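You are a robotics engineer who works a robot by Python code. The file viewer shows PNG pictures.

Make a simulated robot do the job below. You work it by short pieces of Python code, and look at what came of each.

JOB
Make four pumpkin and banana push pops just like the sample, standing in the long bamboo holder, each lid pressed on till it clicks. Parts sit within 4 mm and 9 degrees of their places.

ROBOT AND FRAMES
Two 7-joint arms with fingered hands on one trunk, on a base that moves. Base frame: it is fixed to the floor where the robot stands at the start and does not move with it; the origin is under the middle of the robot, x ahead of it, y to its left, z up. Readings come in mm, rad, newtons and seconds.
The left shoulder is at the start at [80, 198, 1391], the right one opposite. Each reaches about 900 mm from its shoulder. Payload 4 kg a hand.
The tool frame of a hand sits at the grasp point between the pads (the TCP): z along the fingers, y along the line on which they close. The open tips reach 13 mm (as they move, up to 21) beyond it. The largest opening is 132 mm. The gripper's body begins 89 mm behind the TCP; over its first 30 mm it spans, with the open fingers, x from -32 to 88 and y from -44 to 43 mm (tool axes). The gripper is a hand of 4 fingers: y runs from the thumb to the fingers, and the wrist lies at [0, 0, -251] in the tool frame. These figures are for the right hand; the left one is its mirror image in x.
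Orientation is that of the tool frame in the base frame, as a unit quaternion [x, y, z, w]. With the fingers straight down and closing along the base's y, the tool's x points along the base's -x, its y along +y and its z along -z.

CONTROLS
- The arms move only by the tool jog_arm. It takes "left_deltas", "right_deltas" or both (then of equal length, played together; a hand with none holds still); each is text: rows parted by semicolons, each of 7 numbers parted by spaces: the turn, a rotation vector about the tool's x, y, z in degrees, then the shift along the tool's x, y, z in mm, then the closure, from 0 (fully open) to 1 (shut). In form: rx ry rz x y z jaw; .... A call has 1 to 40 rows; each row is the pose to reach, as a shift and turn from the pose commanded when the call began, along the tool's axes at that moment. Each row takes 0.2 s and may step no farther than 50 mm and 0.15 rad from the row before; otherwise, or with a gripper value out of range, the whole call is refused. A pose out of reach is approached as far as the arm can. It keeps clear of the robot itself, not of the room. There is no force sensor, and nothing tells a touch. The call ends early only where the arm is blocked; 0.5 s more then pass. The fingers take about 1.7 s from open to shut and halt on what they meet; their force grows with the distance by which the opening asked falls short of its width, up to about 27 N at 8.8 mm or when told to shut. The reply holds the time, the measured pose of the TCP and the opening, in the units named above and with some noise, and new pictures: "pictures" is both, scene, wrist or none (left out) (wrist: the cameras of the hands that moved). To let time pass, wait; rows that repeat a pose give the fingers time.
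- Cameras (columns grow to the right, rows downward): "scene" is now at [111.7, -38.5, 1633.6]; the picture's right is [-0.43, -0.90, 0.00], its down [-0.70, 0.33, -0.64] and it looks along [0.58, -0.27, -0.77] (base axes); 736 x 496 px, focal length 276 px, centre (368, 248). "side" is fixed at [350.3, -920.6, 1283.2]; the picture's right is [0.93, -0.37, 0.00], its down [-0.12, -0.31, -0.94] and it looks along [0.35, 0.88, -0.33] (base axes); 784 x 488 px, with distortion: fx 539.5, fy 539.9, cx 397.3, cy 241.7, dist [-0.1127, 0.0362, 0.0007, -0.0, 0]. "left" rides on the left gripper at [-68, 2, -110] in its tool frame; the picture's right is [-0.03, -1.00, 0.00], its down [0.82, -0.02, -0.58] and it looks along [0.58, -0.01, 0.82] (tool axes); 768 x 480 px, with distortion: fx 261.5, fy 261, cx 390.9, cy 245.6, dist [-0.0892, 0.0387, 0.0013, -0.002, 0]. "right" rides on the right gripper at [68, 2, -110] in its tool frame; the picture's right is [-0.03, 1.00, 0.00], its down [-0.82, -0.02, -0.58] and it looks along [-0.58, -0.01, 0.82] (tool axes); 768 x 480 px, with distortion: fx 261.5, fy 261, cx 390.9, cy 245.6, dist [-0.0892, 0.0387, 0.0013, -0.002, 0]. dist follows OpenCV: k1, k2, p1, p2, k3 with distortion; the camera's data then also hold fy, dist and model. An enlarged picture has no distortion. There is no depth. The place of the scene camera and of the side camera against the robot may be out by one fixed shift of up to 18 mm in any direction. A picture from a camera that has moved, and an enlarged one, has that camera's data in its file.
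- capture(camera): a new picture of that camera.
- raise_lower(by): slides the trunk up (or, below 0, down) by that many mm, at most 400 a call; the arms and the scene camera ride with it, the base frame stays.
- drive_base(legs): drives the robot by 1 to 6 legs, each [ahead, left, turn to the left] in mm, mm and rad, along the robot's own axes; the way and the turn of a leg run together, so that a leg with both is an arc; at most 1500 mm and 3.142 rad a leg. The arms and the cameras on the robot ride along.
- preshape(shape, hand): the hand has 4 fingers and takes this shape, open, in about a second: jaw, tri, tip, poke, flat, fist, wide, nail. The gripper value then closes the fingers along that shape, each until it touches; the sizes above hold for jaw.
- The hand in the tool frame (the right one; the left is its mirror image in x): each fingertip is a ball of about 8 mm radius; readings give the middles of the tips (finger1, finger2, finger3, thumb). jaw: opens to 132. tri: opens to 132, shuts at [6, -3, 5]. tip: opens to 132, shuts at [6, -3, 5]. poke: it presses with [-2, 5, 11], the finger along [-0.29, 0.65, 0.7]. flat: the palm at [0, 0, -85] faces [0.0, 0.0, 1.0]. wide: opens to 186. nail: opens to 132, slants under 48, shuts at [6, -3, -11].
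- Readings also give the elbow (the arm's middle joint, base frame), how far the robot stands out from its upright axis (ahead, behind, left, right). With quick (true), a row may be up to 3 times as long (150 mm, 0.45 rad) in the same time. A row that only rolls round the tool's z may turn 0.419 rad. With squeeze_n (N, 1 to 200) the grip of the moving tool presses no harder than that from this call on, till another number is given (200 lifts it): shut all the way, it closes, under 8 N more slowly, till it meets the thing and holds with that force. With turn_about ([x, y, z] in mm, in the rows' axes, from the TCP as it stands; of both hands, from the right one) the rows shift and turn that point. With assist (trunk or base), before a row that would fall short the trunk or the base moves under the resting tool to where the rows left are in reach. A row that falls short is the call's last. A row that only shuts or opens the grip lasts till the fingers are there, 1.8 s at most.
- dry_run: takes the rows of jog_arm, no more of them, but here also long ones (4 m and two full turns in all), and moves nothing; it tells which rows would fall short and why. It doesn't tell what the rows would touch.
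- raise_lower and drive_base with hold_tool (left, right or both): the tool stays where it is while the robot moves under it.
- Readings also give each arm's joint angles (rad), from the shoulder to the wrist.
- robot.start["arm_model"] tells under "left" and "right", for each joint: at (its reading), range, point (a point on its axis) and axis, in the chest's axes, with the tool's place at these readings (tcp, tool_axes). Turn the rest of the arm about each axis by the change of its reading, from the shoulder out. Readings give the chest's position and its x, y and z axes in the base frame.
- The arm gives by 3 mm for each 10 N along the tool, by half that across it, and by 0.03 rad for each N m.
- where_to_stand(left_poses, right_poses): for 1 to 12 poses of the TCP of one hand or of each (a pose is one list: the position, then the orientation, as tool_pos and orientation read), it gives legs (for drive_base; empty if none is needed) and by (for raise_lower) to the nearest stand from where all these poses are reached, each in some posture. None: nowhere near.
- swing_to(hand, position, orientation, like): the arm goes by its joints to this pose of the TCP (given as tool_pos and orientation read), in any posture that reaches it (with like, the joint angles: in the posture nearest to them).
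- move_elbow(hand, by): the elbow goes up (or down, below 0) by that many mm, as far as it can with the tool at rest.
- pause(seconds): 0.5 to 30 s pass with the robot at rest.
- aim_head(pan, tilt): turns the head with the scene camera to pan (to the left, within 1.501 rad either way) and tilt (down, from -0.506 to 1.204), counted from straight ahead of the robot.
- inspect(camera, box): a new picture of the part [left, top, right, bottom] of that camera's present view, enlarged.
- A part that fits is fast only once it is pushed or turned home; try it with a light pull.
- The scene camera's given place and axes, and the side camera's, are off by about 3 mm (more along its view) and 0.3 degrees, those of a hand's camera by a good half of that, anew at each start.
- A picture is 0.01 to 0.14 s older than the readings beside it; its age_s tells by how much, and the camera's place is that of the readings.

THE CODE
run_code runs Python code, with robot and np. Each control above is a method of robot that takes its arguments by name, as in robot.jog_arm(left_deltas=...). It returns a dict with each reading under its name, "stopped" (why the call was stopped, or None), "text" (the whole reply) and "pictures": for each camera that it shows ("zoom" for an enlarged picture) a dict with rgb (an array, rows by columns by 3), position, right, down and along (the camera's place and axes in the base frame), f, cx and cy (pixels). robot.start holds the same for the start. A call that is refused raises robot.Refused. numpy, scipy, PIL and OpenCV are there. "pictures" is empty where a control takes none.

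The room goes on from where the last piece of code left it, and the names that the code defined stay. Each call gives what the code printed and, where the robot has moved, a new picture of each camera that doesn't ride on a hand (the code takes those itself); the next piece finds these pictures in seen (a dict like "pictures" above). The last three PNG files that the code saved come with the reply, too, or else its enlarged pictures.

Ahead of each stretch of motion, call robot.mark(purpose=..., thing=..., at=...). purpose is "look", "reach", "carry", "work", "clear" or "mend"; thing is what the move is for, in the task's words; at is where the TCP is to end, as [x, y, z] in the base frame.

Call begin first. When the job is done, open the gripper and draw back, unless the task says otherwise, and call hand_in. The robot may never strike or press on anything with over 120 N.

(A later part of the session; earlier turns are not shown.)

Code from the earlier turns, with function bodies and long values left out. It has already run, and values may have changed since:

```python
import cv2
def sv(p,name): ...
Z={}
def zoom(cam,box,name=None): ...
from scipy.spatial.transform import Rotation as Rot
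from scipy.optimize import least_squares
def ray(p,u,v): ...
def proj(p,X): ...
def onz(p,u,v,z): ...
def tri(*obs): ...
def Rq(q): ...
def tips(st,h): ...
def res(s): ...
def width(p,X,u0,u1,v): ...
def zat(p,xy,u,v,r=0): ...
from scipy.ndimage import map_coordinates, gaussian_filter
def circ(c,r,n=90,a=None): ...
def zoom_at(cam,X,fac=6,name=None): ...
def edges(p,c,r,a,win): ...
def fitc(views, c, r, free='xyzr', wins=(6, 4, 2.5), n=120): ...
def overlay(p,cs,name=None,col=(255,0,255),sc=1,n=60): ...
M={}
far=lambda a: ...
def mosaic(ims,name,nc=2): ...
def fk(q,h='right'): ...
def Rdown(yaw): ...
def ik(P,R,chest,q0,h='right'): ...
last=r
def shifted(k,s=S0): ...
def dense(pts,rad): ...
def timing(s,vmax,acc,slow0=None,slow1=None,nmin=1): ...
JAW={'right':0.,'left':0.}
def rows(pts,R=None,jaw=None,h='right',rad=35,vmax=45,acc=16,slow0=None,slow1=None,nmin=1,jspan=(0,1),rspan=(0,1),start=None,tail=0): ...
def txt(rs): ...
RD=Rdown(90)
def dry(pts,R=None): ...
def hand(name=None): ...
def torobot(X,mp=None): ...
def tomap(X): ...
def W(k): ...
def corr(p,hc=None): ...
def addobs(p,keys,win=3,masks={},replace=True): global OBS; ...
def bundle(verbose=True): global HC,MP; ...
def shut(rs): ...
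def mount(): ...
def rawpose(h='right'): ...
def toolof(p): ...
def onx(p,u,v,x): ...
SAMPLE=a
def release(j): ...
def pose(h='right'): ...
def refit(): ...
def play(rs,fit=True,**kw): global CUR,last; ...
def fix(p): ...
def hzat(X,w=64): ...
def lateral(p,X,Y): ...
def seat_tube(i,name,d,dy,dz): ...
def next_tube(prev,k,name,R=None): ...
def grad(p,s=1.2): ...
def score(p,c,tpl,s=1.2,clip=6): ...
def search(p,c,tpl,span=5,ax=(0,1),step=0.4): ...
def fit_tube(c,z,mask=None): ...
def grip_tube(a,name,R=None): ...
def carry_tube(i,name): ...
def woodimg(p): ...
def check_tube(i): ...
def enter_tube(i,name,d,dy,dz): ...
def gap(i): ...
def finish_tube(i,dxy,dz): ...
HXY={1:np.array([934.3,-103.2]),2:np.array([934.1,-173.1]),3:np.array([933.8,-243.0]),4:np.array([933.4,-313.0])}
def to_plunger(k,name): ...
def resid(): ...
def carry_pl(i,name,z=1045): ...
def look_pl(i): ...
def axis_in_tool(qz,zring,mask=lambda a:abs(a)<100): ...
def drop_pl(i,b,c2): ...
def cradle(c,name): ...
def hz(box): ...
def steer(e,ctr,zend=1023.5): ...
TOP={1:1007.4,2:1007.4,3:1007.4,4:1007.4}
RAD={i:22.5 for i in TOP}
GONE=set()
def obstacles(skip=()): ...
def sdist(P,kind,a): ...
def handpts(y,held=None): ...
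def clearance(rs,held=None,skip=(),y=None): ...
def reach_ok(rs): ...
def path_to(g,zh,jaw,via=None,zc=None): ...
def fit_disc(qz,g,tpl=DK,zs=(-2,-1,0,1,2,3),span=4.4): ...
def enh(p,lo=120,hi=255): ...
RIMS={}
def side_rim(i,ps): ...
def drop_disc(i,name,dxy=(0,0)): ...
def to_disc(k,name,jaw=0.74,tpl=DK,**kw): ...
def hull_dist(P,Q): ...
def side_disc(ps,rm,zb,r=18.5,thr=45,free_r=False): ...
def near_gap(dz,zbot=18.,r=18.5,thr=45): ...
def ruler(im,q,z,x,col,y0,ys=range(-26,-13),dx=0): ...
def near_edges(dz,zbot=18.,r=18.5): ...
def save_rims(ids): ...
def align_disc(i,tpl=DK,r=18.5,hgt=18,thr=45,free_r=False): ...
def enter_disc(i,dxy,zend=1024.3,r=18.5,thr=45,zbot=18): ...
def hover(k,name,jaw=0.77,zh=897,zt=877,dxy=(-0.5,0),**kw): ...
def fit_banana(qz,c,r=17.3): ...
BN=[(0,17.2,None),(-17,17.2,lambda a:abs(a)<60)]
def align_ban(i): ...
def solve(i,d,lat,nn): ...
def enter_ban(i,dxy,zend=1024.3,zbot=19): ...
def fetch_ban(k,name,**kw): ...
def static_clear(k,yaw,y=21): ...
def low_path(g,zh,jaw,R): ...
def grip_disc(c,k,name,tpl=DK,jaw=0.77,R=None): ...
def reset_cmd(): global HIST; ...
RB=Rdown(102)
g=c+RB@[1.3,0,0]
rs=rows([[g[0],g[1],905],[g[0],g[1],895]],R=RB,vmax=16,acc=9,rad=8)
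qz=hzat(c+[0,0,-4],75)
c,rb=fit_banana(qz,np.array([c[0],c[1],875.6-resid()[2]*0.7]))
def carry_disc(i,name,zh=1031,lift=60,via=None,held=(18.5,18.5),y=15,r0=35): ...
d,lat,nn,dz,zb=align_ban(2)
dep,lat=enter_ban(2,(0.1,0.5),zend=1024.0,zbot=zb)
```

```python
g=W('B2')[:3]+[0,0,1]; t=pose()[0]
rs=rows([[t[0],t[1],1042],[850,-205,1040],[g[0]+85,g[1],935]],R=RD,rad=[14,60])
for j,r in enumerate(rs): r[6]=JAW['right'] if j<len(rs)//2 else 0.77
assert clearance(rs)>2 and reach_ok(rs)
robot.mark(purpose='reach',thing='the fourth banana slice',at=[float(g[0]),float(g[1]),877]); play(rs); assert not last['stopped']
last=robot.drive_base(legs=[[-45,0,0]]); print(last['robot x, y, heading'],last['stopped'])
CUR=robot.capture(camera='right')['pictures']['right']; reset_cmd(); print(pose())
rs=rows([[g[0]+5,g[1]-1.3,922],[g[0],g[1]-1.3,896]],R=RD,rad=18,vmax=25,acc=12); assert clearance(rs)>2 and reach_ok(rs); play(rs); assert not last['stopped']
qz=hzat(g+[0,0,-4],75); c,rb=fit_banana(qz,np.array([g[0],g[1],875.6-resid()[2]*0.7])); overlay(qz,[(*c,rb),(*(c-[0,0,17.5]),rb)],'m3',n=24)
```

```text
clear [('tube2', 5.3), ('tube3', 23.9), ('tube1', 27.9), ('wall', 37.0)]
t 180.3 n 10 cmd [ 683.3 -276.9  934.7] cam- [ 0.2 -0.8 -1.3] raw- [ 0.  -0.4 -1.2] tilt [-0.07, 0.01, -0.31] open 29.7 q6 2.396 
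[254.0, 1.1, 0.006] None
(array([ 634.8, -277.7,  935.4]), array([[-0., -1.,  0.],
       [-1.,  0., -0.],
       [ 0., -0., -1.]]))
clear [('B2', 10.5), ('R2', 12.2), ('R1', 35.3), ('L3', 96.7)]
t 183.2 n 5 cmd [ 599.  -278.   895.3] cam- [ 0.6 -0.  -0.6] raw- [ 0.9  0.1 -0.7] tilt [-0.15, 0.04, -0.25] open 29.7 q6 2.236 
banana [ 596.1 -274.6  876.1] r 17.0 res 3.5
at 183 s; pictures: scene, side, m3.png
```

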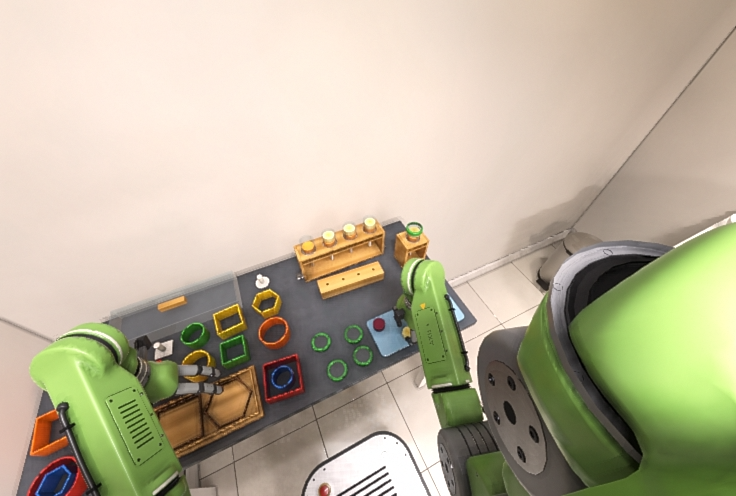

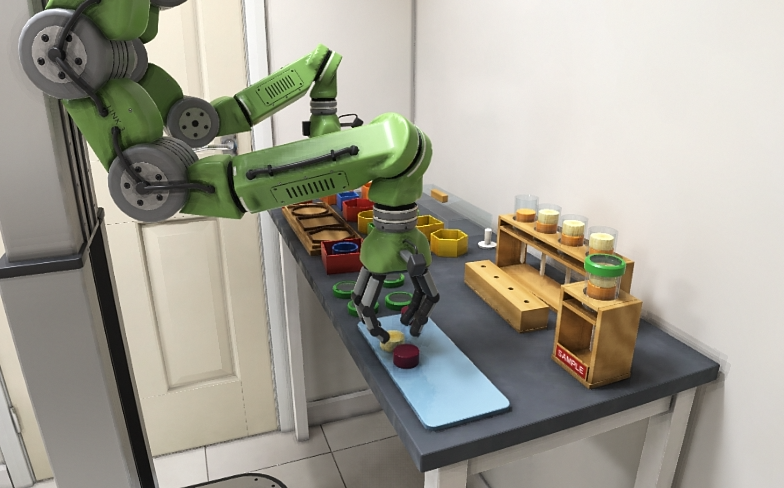

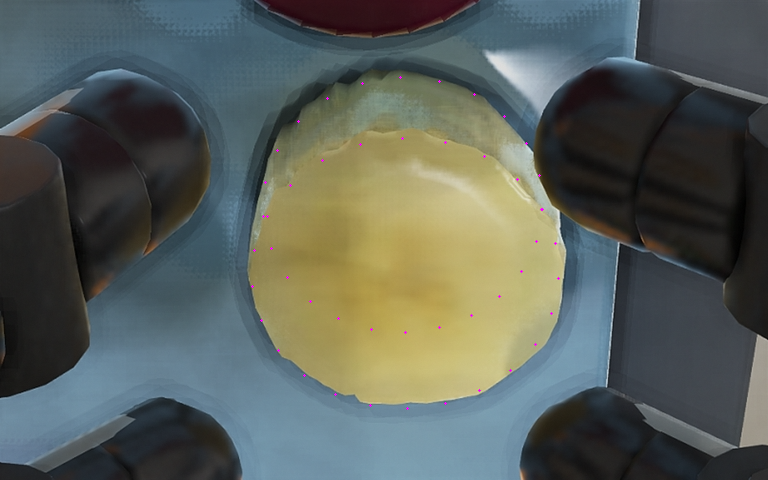

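```python
grip_disc(c+[-0.3,-0.5,0.2],'B2','the fourth banana slice',tpl=BN,jaw=0.795); assert 7<last['right_opening']<24 and not last['stopped']
HXY[1]=np.array([933.6,-103.2]); carry_disc(1,'the fourth banana slice into its tube',zh=1033,lift=45,r0=25); d,lat,nn,dz,zb=align_ban(1); e=solve(1,d,lat,nn)
```

```text
clear [('R2', 5.8), ('R1', 27.1), ('L3', 91.0), ('L4', 95.3)]
t 185.3 n 4 cmd [ 597.  -275.9  876.6] cam- [ 0.9  0.5 -0.1] raw- [2.3 1.3 0.1] tilt [-0.08, 0.12, 0.13] open 13.9 q6 2.164 
[[18.4, 12.7, 2.9], [-17.5, 13.7, 4.9], [-18.0, -11.1, 3.4], [19.4, -13.9, 4.9]]
disc in tool [-0.7 -0.2  0.6] 440
clear [('R2', 3.8), ('tube1', 7.1), ('tube2', 26.4), ('R1', 29.6)]
t 188.6 n 14 cmd [ 934.4 -102.8 1030.9] cam- [ 1.2  0.  -1.4] raw- [ 0.7  0.6 -1.5] tilt [0.08, 0.43, 0.19] open 14.8 q6 2.152 
side: bottom above rim 5.5 lat -0.19 r 18.4 242 0.75
slice in tool [-0.1 -0.4 -0.2] 440
hole-slice [-1.4 -0.8] 174
correction [-0.4 -0.9]
at 189 s; pictures: scene, side, m2.png, m1.png
```

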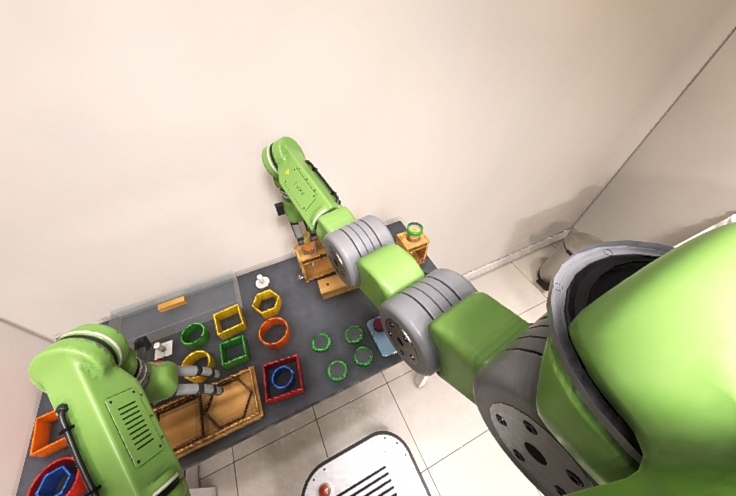

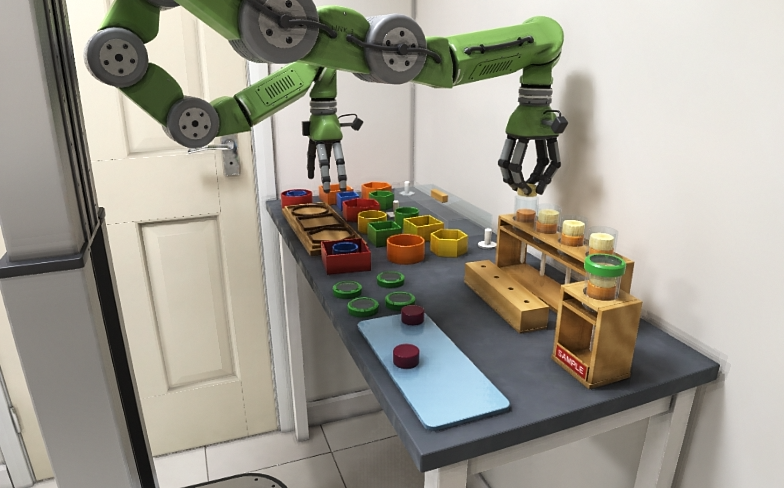

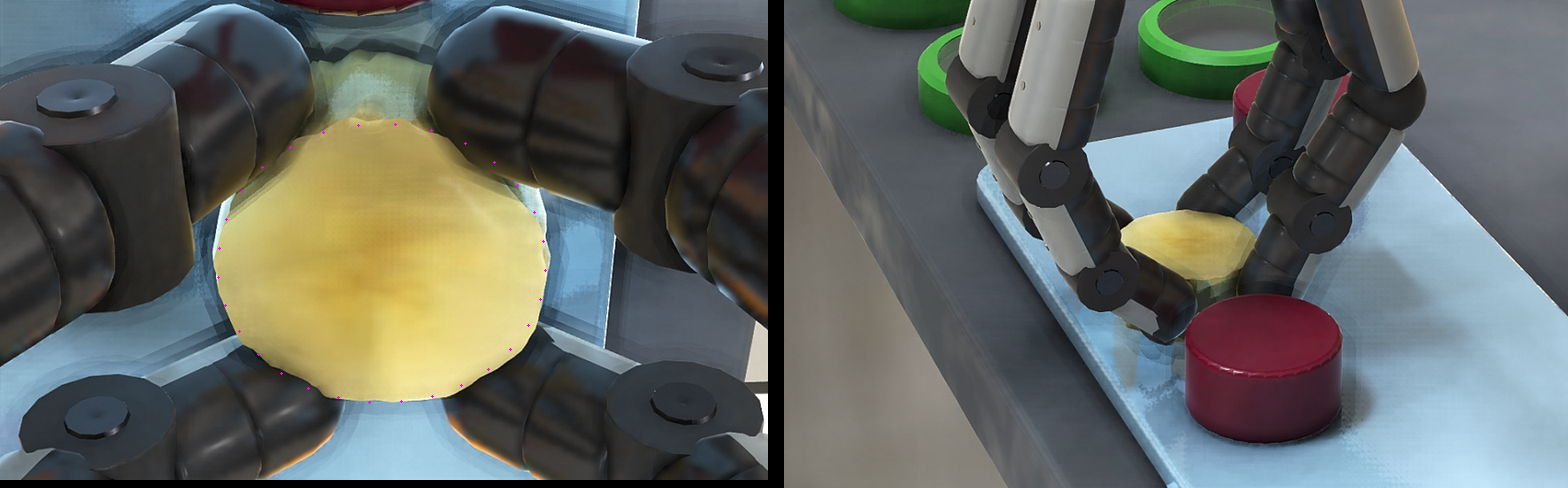

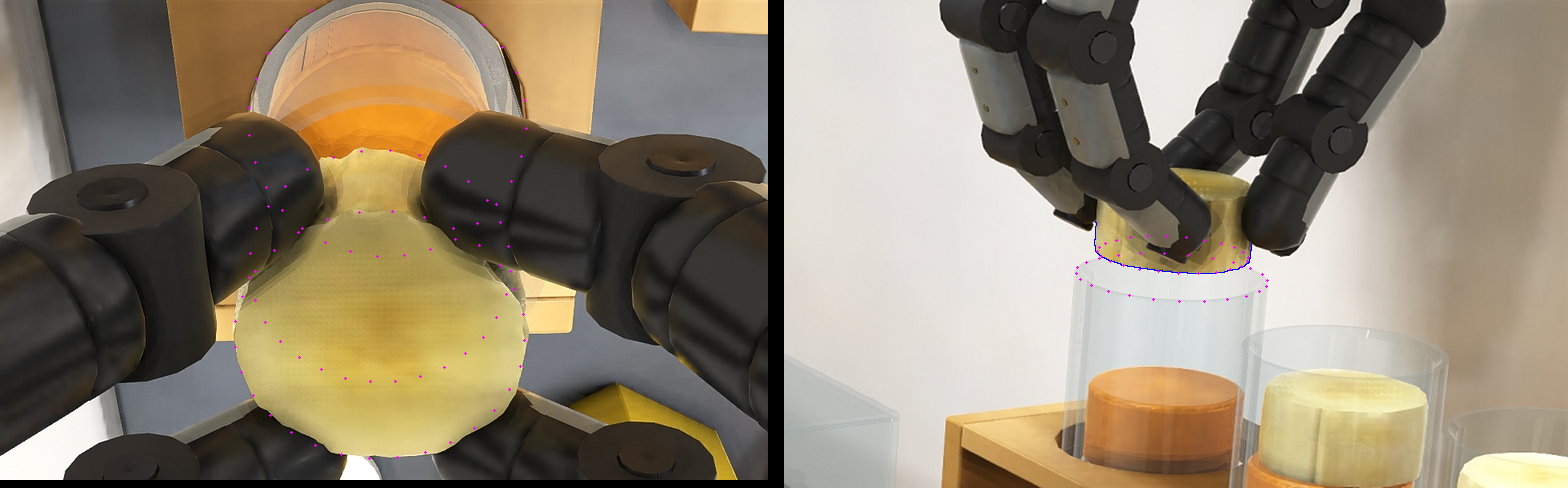

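```python
dep,lat=enter_ban(1,(-0.1,-0.8),zend=pose()[0][2]-7.0,zbot=zb)
if dep>0.5 and abs(lat)<0.9: drop_disc(1,'the fourth banana slice')
p=zoom('side',[325,260,525,435],'s3'); overlay(p,[M[k] for k in M if k[0] in 'RL'],'m3',n=20)
```

```text
t 189.8 n 3 cmd [ 934.5 -103.3 1023.8] cam- [1.1 0.3 0.4] raw- [ 1.5  0.1 -0.9] tilt [0.15, 0.33, 0.13] open 14.6 q6 2.133 
in by 1.5 lat 0.98 r 18.4 240 0.6
at 190 s; pictures: scene, side, m2.png, s3.png, m3.png
```

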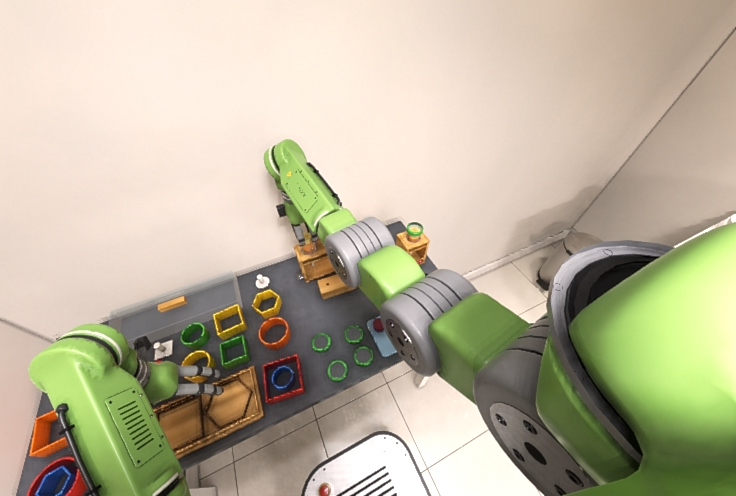

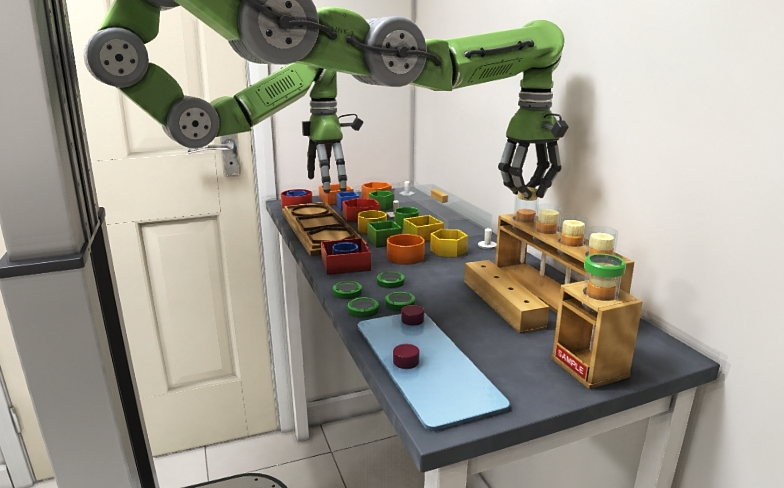

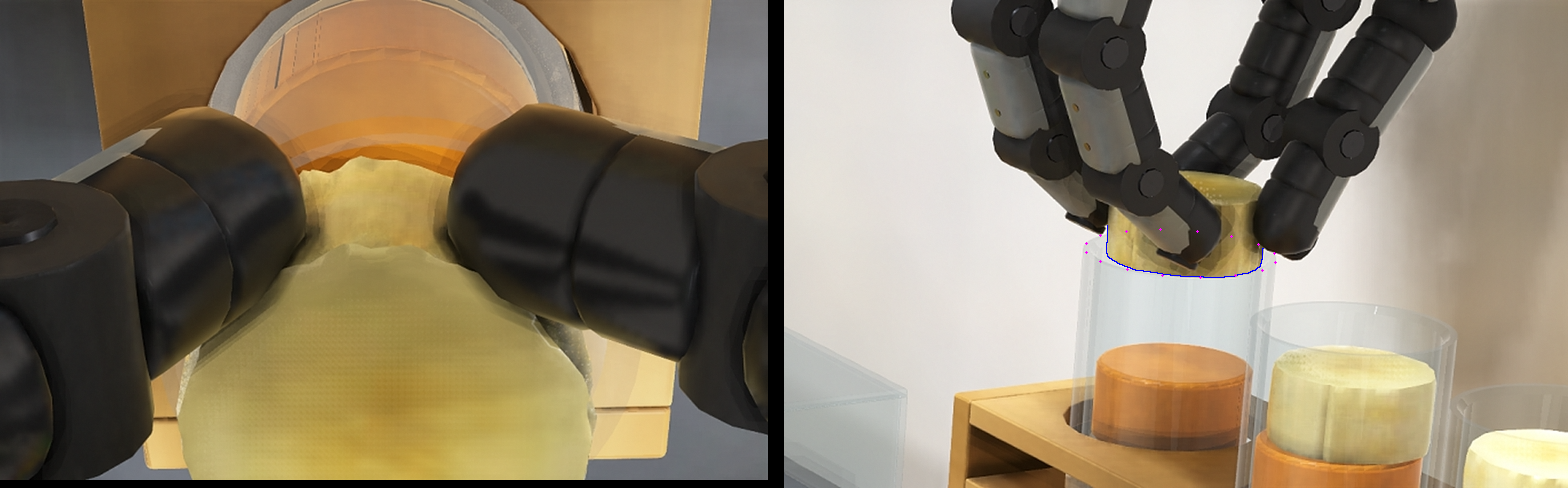

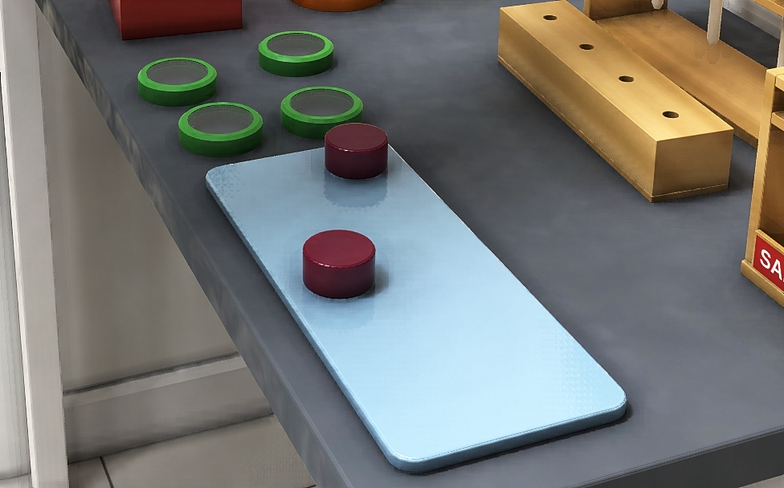

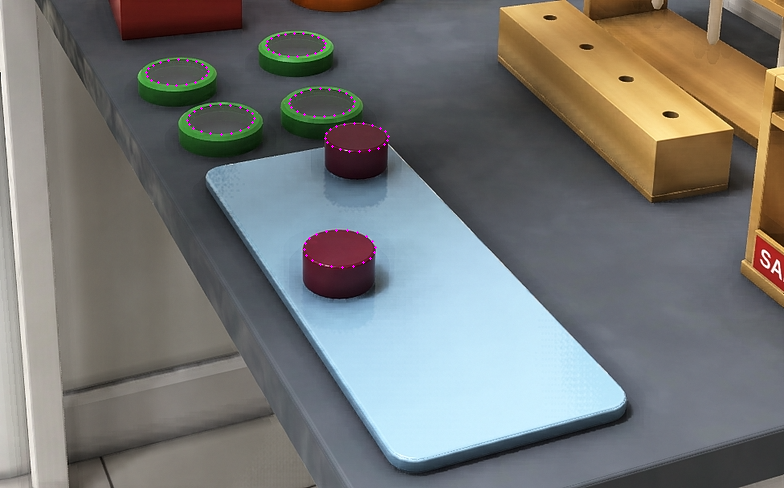

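```python
drop_disc(1,'the fourth banana slice',(-0.6,0.4))
p=zoom_at('side',M['L3'][:3],fac=12); overlay(p,[M['L3'],(*M['L3'][:2],M['L3'][2]-2.5,26.2),(*M['L3'][:2],M['L3'][2]-13.3,26.2)],'m2',n=16)
print({k:W(k) for k in M if k[0]=='L'})
```

```text
t 191.4 n 2 cmd [ 934.2 -102.9 1023.7] cam- [0.9 0.4 0.4] raw- [ 1.3  0.1 -0.8] tilt [0.15, 0.34, 0.13] open 34.3 q6 2.135 
{'L1': array([684.7, -42.4, 862.2,  20.5]), 'L2': array([594.7, -57.2, 862.5,  20.5]), 'L3': array([ 599.6, -134.6,  862.4,   20.5]), 'L4': array([ 666.8, -135.1,  862.3,   20.5])}
at 191 s; pictures: scene, side, m1.png, m2.png
```

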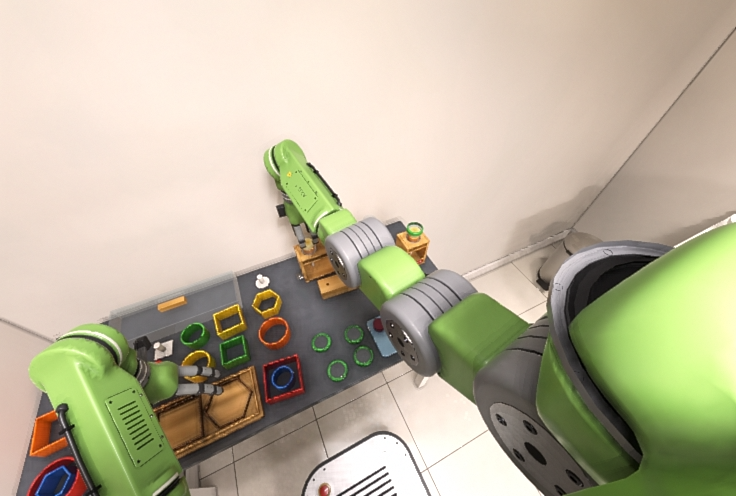

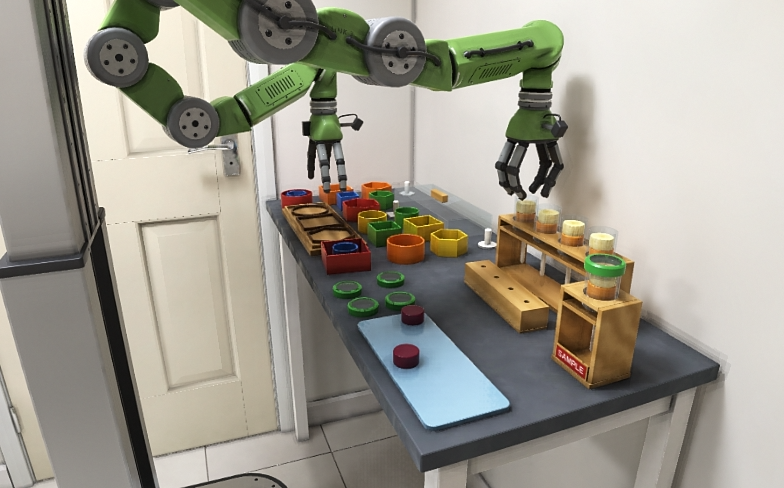

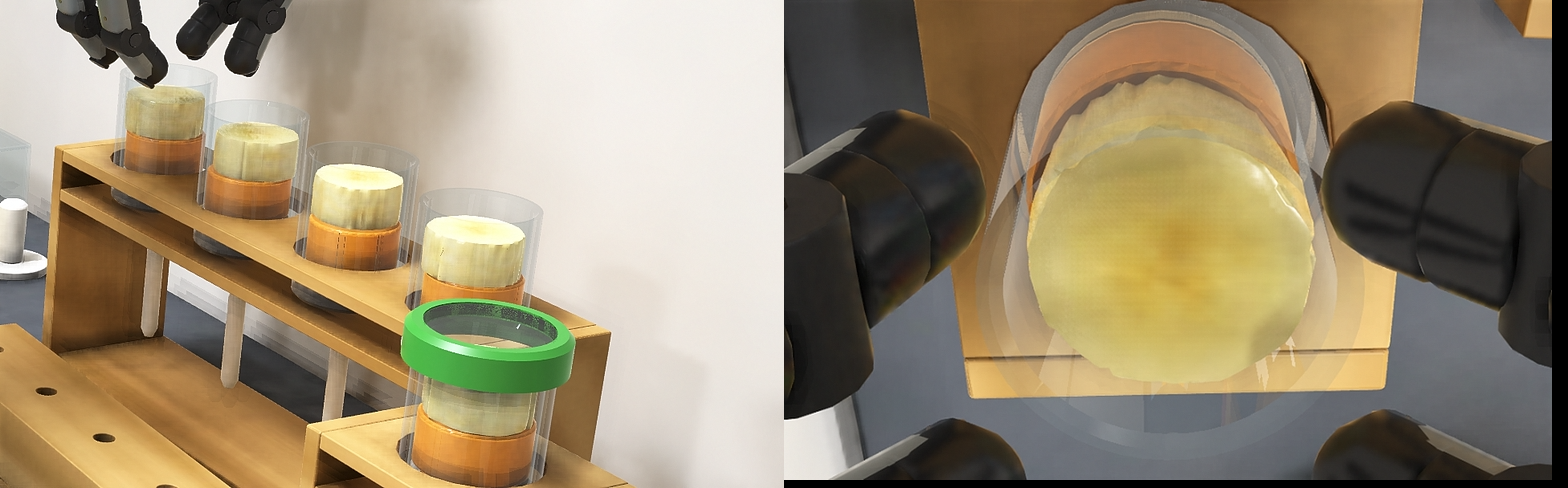

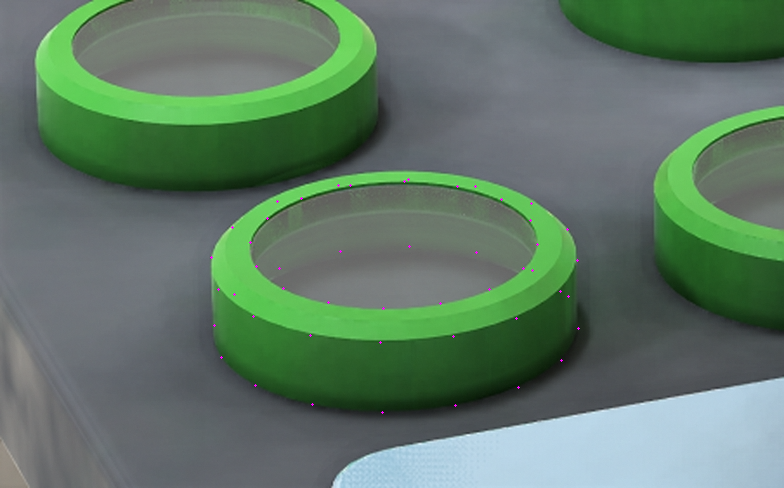

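```python
LID=[(0,20.5,None),(-2.2,26.1,lambda a:abs(a)>60),(-12.6,26.1,lambda a:abs(a)<65)]
def to_lid(k,name,jaw=0.61):
    g=W(k)[:3]+[-0.5,0,0.5]; rs=path_to(g+[0,-1,0],884,jaw,zc=925); cl=clearance(rs); assert reach_ok(rs) and cl>0.5
    robot.mark(purpose='reach',thing=name,at=[float(g[0]),float(g[1]),863]); play(rs); assert not last['stopped']
    qz=hzat(g+[0,0,-3],85); c,sc=fit_disc(qz,g,LID,zs=(-2,-1,0,1,2,3))
    c2,e,n=fitc([(qz,None)],c,20.5,free='xyz',wins=(3,2)); print('refined',c2,e,'resid',resid())
    ps=zoom_at('side',M[k][:3]+[0,0,10],fac=8); t,R=pose(); im=ps['rgb'].copy(); y=74-66*jaw
    for sx in(-18,18):
        for sy in(-1,1):
            x=tomap(t+R@[sx,sy*y,5]); u,v=proj(ps,x)[0]; cv2.circle(im,(int(round(u)),int(round(v))),int(ps['f']*8/((x-ps['position'])@ps['along'])),(0,255,255),1)
    mosaic([overlay(qz,[c2,(*(c2[:3]-[0,0,12.6]),26.1)],n=24),im],'m3'); return c,c2[:3],sc
save_rims([2,3,4])
c,c2,sc=to_lid('L4','the first lid'); save_rims([1])
```

```text
2 [ 0.   0.  42.6]
3 [ 0.4  0.  42.4]
4 [-0.7  0.  42.9]
clear [('tube1', 4.8), ('L3', 11.0), ('L4', 11.3), ('tube2', 25.4)]
t 194.1 n 11 cmd [ 666.3 -136.   884.1] cam- [-0.2  0.6  0.2] raw- [0.5 0.3 0.9] tilt [0.15, -0.03, 0.24] open 51.0 q6 2.262 
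disc [ 664.7 -134.3  862.8] [852, 1047, 1086, 1070, 851, 665]
refined [ 664.7 -134.6  863.3   20.5] 0.13 resid [0.2 0.5 0.5]
1 [ 1.1  0.  42.4]
at 194 s; pictures: scene, side, m3.png
```

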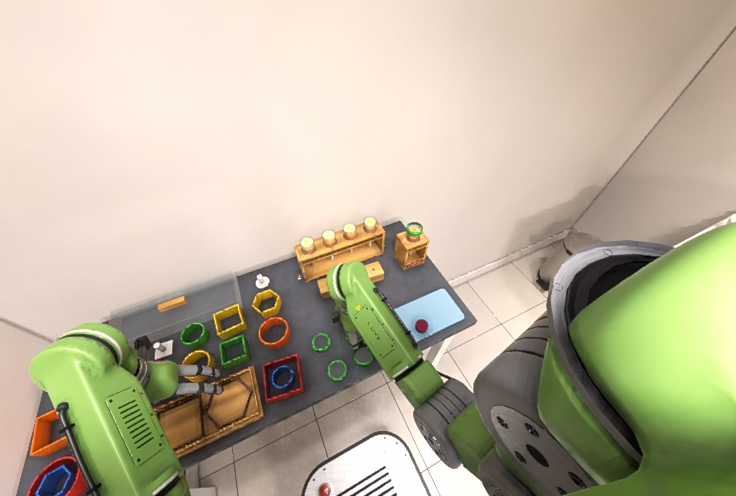

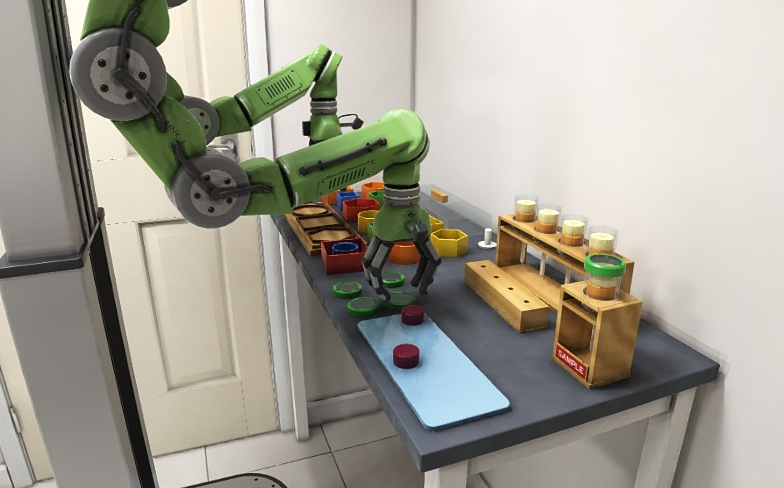

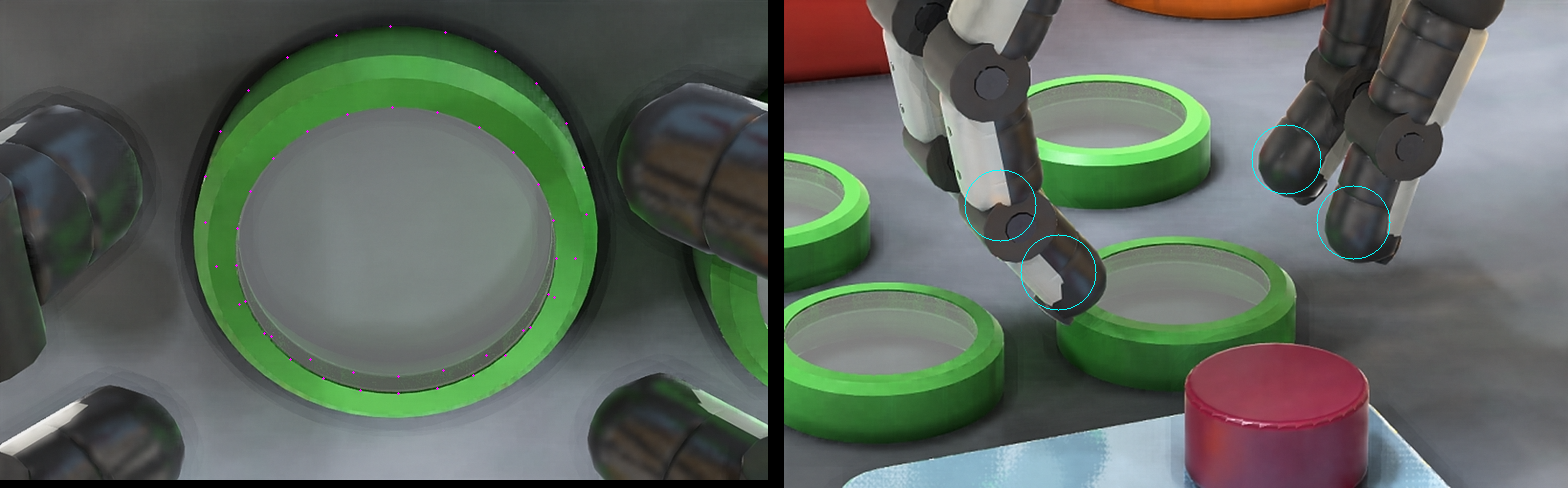

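```python
def grip_lid(c,k,name,jaw=0.635):
    r=resid()*0.4; g=np.array([c[0]+r[0],c[1]+r[1]-1.4,c[2]+r[2]+0.8]); GONE.add(k)
    rs=rows([g+[0,0,10],g],R=RD,vmax=10,acc=6,rad=6)
    for x in rs: x[6]=jaw
    clearance(rs); assert reach_ok(rs)
    robot.mark(purpose='reach',thing=name,at=g.tolist())
    play(shut(rs),squeeze_n=10); print(last['right_fingertips'])
    t,R=pose(); qz=hzat(t+R@[0,0,5],90); c2,sc=search(qz,t+R@[-1.5,0,0.8],LID,3); c3,e,n=fitc([(qz,None)],c2,20.5,free='xyz',wins=(4,3,2)); print('lid in tool',R.T@(c3[:3]-t),sc,e)
    mosaic([overlay(qz,[c3],n=30),zoom_at('side',tomap(t),fac=8)['rgb']],'m2'); return sc
grip_lid(c2,'L4','the first lid')
```

```text
clear [('L3', -2.2), ('L2', 31.4), ('R1', 36.0), ('L1', 41.9)]
t 195.8 n 5 cmd [ 665.1 -135.9  864.4] cam- [ 1.8 -0.8  0.4] raw- [0.8 0.  0.4] tilt [0.08, -0.09, 0.21] open 33.6 q6 2.18 
[[18.2, 26.8, 5.1], [-17.6, 28.4, 6.8], [-17.9, -27.1, 4.8], [17.4, -25.0, 6.1]]
lid in tool [-1.9  0.1  1.8] 878 0.22
at 196 s; pictures: scene, side, m2.png
```

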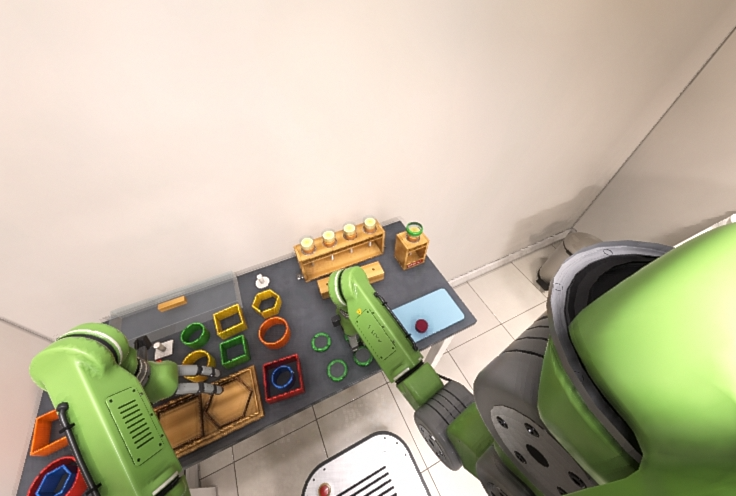

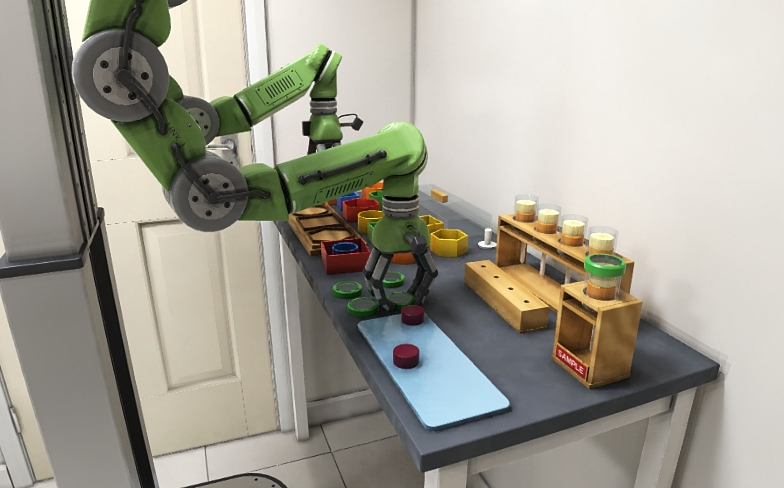

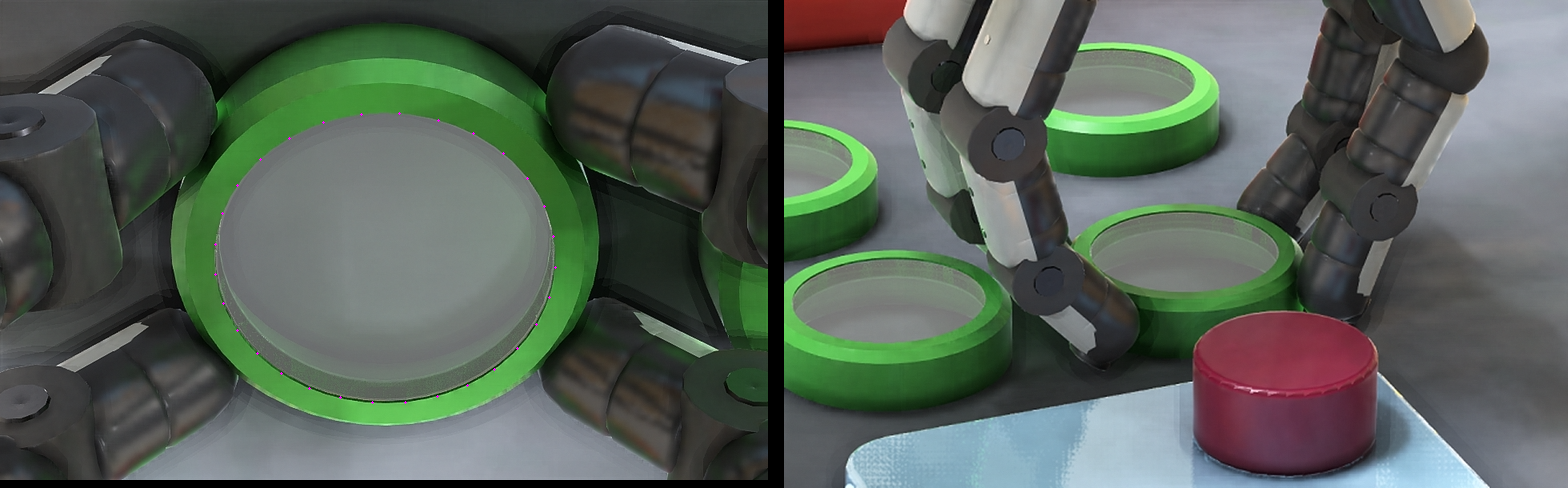

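```python
print(pose(), HXY, TOP, RAD, GONE)
print(LID)
print(RIMS)
```

```text
(array([ 665.1, -135.9,  864.4]), array([[ 0., -1.,  0.],
       [-1., -0.,  0.],
       [-0., -0., -1.]])) {1: array([ 934.2, -102.9]), 2: array([ 931.9, -171.7]), 3: array([ 934.4, -242.2]), 4: array([ 932.2, -310.4])} {1: 1007.4, 2: 1007.4, 3: 1007.4, 4: 1007.4} {1: 22.5, 2: 22.5, 3: 22.5, 4: 22.5} {'B4', 'K3', 'B3', 'K4', 'B2', 'L4', 'K1', 'B1', 'K2'}
[(0, 20.5, None), (-2.2, 26.1, <function <lambda> at 0x7f2fe0cbcf40>), (-12.6, 26.1, <function <lambda> at 0x7f2fe0cbf4c0>)]
{3: array([ 938.7, -239.7, 1024.6]), 4: array([ 937.8, -309.9, 1024.8]), 1: array([ 939.2,  -99.4, 1025.1]), 2: array([ 938.2, -169.5, 1025. ])}
at 196 s; pictures: none, as the robot has not moved
```

```python
HXY[4]=np.array([932.4,-312.0])
t=pose()[0]; h=HXY[4]
pts=[[t[0],t[1],t[2]+70],[840,-268,1056],[h[0],h[1],1056],[h[0],h[1],1029]]
rs=rows(pts,R=RD,rad=[35,60,20],slow1=(8,10),rspan=(.2,.75)); cl=clearance(rs,held=(26.2,15),y=27)
print(len(rs),reach_ok(rs)); print(np.round(rs,1)[:6])
```

```text
clear [('L3', 1.7), ('tube4', 7.0), ('tube3', 23.6), ('R1', 31.9)]
13 True
[[  -0.     0.     0.    -0.    -0.    -9.     1. ]
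 [  -0.     0.     0.    -0.    -0.   -33.2    1. ]
 [  -0.     0.     0.     6.4   -8.5  -70.     1. ]
 [  -0.     0.     0.    27.6  -36.5  -95.4    1. ]
 [  -0.     0.     0.    50.6  -67.1 -116.6    1. ]
 [  -0.     0.     0.    73.7  -97.6 -137.9    1. ]]
at 196 s; pictures: scene, side
```

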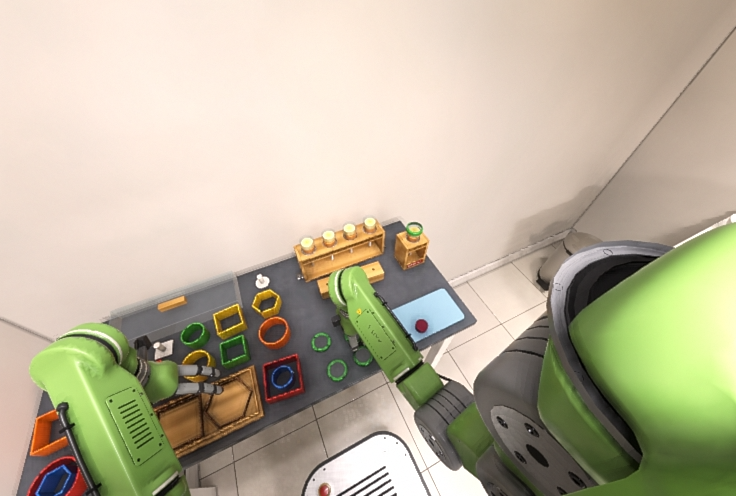

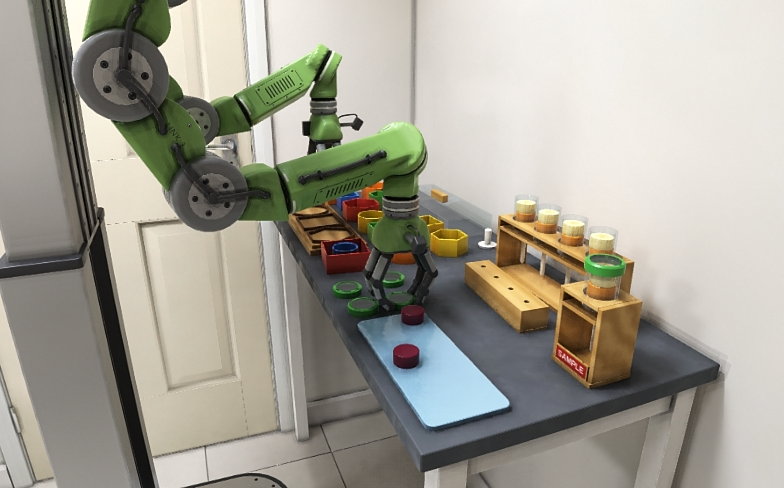

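```python
robot.mark(purpose='carry',thing='lid for the fourth tube',at=[float(h[0]),float(h[1]),1014])
play(rs); assert not last['stopped']
t,R=pose()
qz=hzat(t+R@[0,0,12],100); Z['h']=qz
ps=zoom_at('side',M['H4'][:3]+[0,0,52],fac=8); Z['s3']=ps
c2,sc=search(qz,t+R@[-1.9,0,1.8],LID,3); c3,e,n=fitc([(qz,None)],c2,20.5,free='xyz',wins=(4,3,2)); print('lid',c3,'in tool',R.T@(c3[:3]-t),sc,e)
sv(qz,'a.png'); sv(ps,'b.png')
```

```text
t 198.9 n 13 cmd [ 932.4 -312.2 1029.1] cam- [ 0.4 -1.9  0.9] raw- [-0.3 -0.   0.1] tilt [0.18, -0.04, 0.15] open 33.5 q6 2.138 
lid [ 932.3 -310.6 1027.2   20.5] in tool [-1.6  0.1  1.9] 955 0.27
at 199 s; pictures: scene, side, a.png, b.png
```

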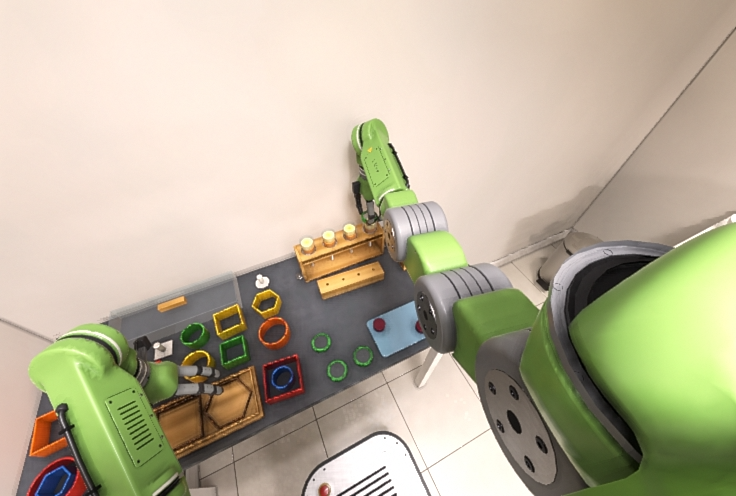

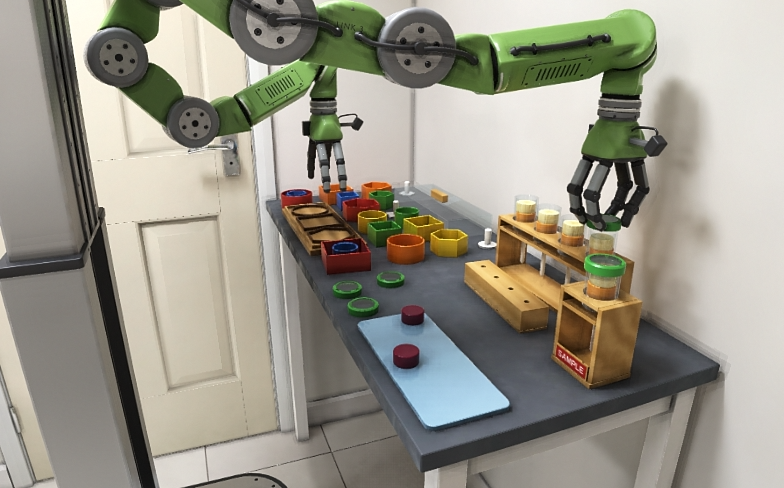

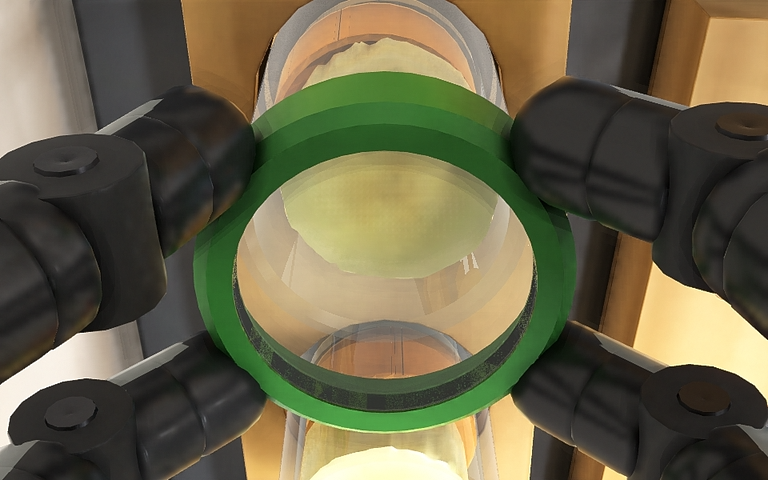

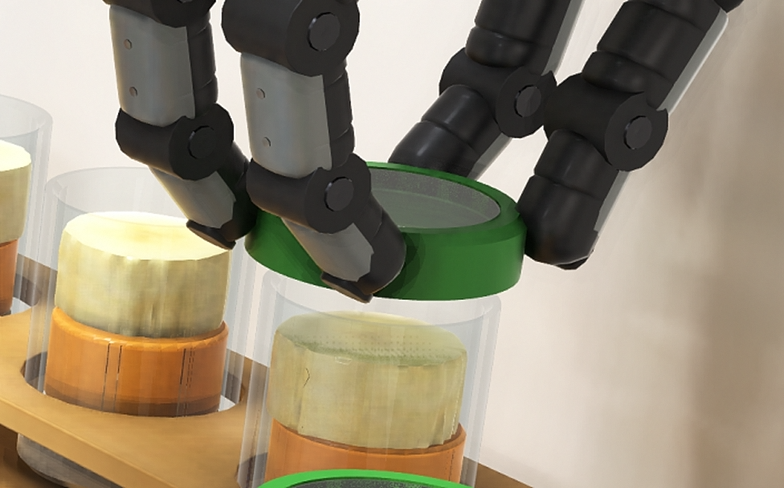

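```python
def greenimg(p):
    g=p['rgb'].astype(float); w=(g[...,1]-np.maximum(g[...,0],g[...,2]))/np.maximum(g[...,1],15)
    q={k:v for k,v in p.items() if not k.startswith('_')}; q['rgb']=np.dstack([np.clip(w*500,0,200)]*3).astype(np.uint8); return q
def lid_model(c,tx=0,ty=0):
    Rr=Rot.from_rotvec([tx,ty,0],degrees=True)
    return np.vstack([c+Rr.apply(circ(np.array([0,0,dz]),r,90)) for dz,r in((0,23.9),(-2.2,26.1),(-13,26.1))])
def side_lid(ps,c0,tilt=False,show=True):
    g=gaussian_filter(ps['rgb'].astype(float),(0.6,0.6,0)); w=(g[...,1]-np.maximum(g[...,0],g[...,2]))/np.maximum(g[...,1],15)
    m=(w>0.12).astype(np.uint8); bg=((w<0.08)&(g.min(2)>95)).astype(np.uint8); near=cv2.dilate(bg,np.ones((5,5),np.uint8))
    e=(m>0)&(cv2.erode(m,np.ones((3,3),np.uint8))==0)&(near>0); Q=np.argwhere(e)[:,::-1].astype(float)
    def model(x): return proj(ps,lid_model(np.array([c0[0]+x[0],c0[1],c0[2]+x[1]]),0,x[2] if tilt else 0))
    x=np.zeros(3)
    for win in(16,8,4):
        Qs=Q[abs(hull_dist(model(x),Q))<win]
        o=least_squares(lambda x:np.r_[hull_dist(model(x),Qs)+0.0,0.01*x[2]],x,loss='soft_l1'); x=o.x
    c=np.array([c0[0]+x[0],c0[1],c0[2]+x[1]]); im=ps['rgb'].copy()
    for u,v in Qs: im[int(v),int(u)]=(0,0,255)
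    return c,x[2],len(Qs),float(np.median(abs(o.fun))),im
H=M['H4']; ps=Z['s3']
c0=np.array([RIMS[4][0],RIMS[4][1],tomap([0,0,0]+pose()[0])[2]-1.9]); print(c0)
c,ty,n,e,im=side_lid(ps,c0); print(c,ty,n,e,c-RIMS[4]); print(side_lid(ps,c0,tilt=True)[:4])
rm,sc=search(enh(ps),RIMS[4],[(0,22.5,lambda a:abs(a)>50),(-10,22.5,lambda a:abs(abs(a)-90)<3)],2,ax=(0,2)); print(rm-RIMS[4],sc)
im2=overlay(enh(ps),[(*RIMS[4],22.5),(*(RIMS[4]-[0,0,20]),22.5),(*(c-[0,0,13]),26.1),(*c,20.5)],n=50)
# sample with same estimator
pS=zoom_at('side',np.array(SAMPLE[:3]),fac=8); print('sample',side_lid(pS,np.array(SAMPLE[:3]))[:4],SAMPLE)
qz=Z['h']; zt=torobot(H[:3])[2]
hc,sc=search(woodimg(qz),[c3[0],c3[1],zt],[(0,23.3,lambda a:abs(a)<80)],3); print('hole',hc,sc,'hole-lid',hc-c3[:3])
im3=overlay(qz,[c3,(*hc,23.3),(hc[0],hc[1],zt+42.6,22.5),(hc[0],hc[1],zt+42.6,19.5)],n=60)
mosaic([im,im2,im3,enh(qz)['rgb']],'m')
```

```text
[ 937.8 -309.9 1044.3]
[ 936.6 -309.9 1044.6] 0.0 439 1.0698846063831269 [-1.2  0.  19.8]
(array([ 936.6, -309.9, 1044.5]), np.float64(0.5305807170045042), 438, 0.7666763558458456)
[-2.6  0.  -2.5] 178
sample (array([ 842.2, -419.9, 1029. ]), np.float64(0.0), 311, 0.5377217170194797) [ 842.4 -419.9 1029.1   20.6]
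hole [ 932.9 -311.2  964.8] 155 hole-lid [  0.6  -0.6 -62.3]
at 199 s; pictures: m.png
```

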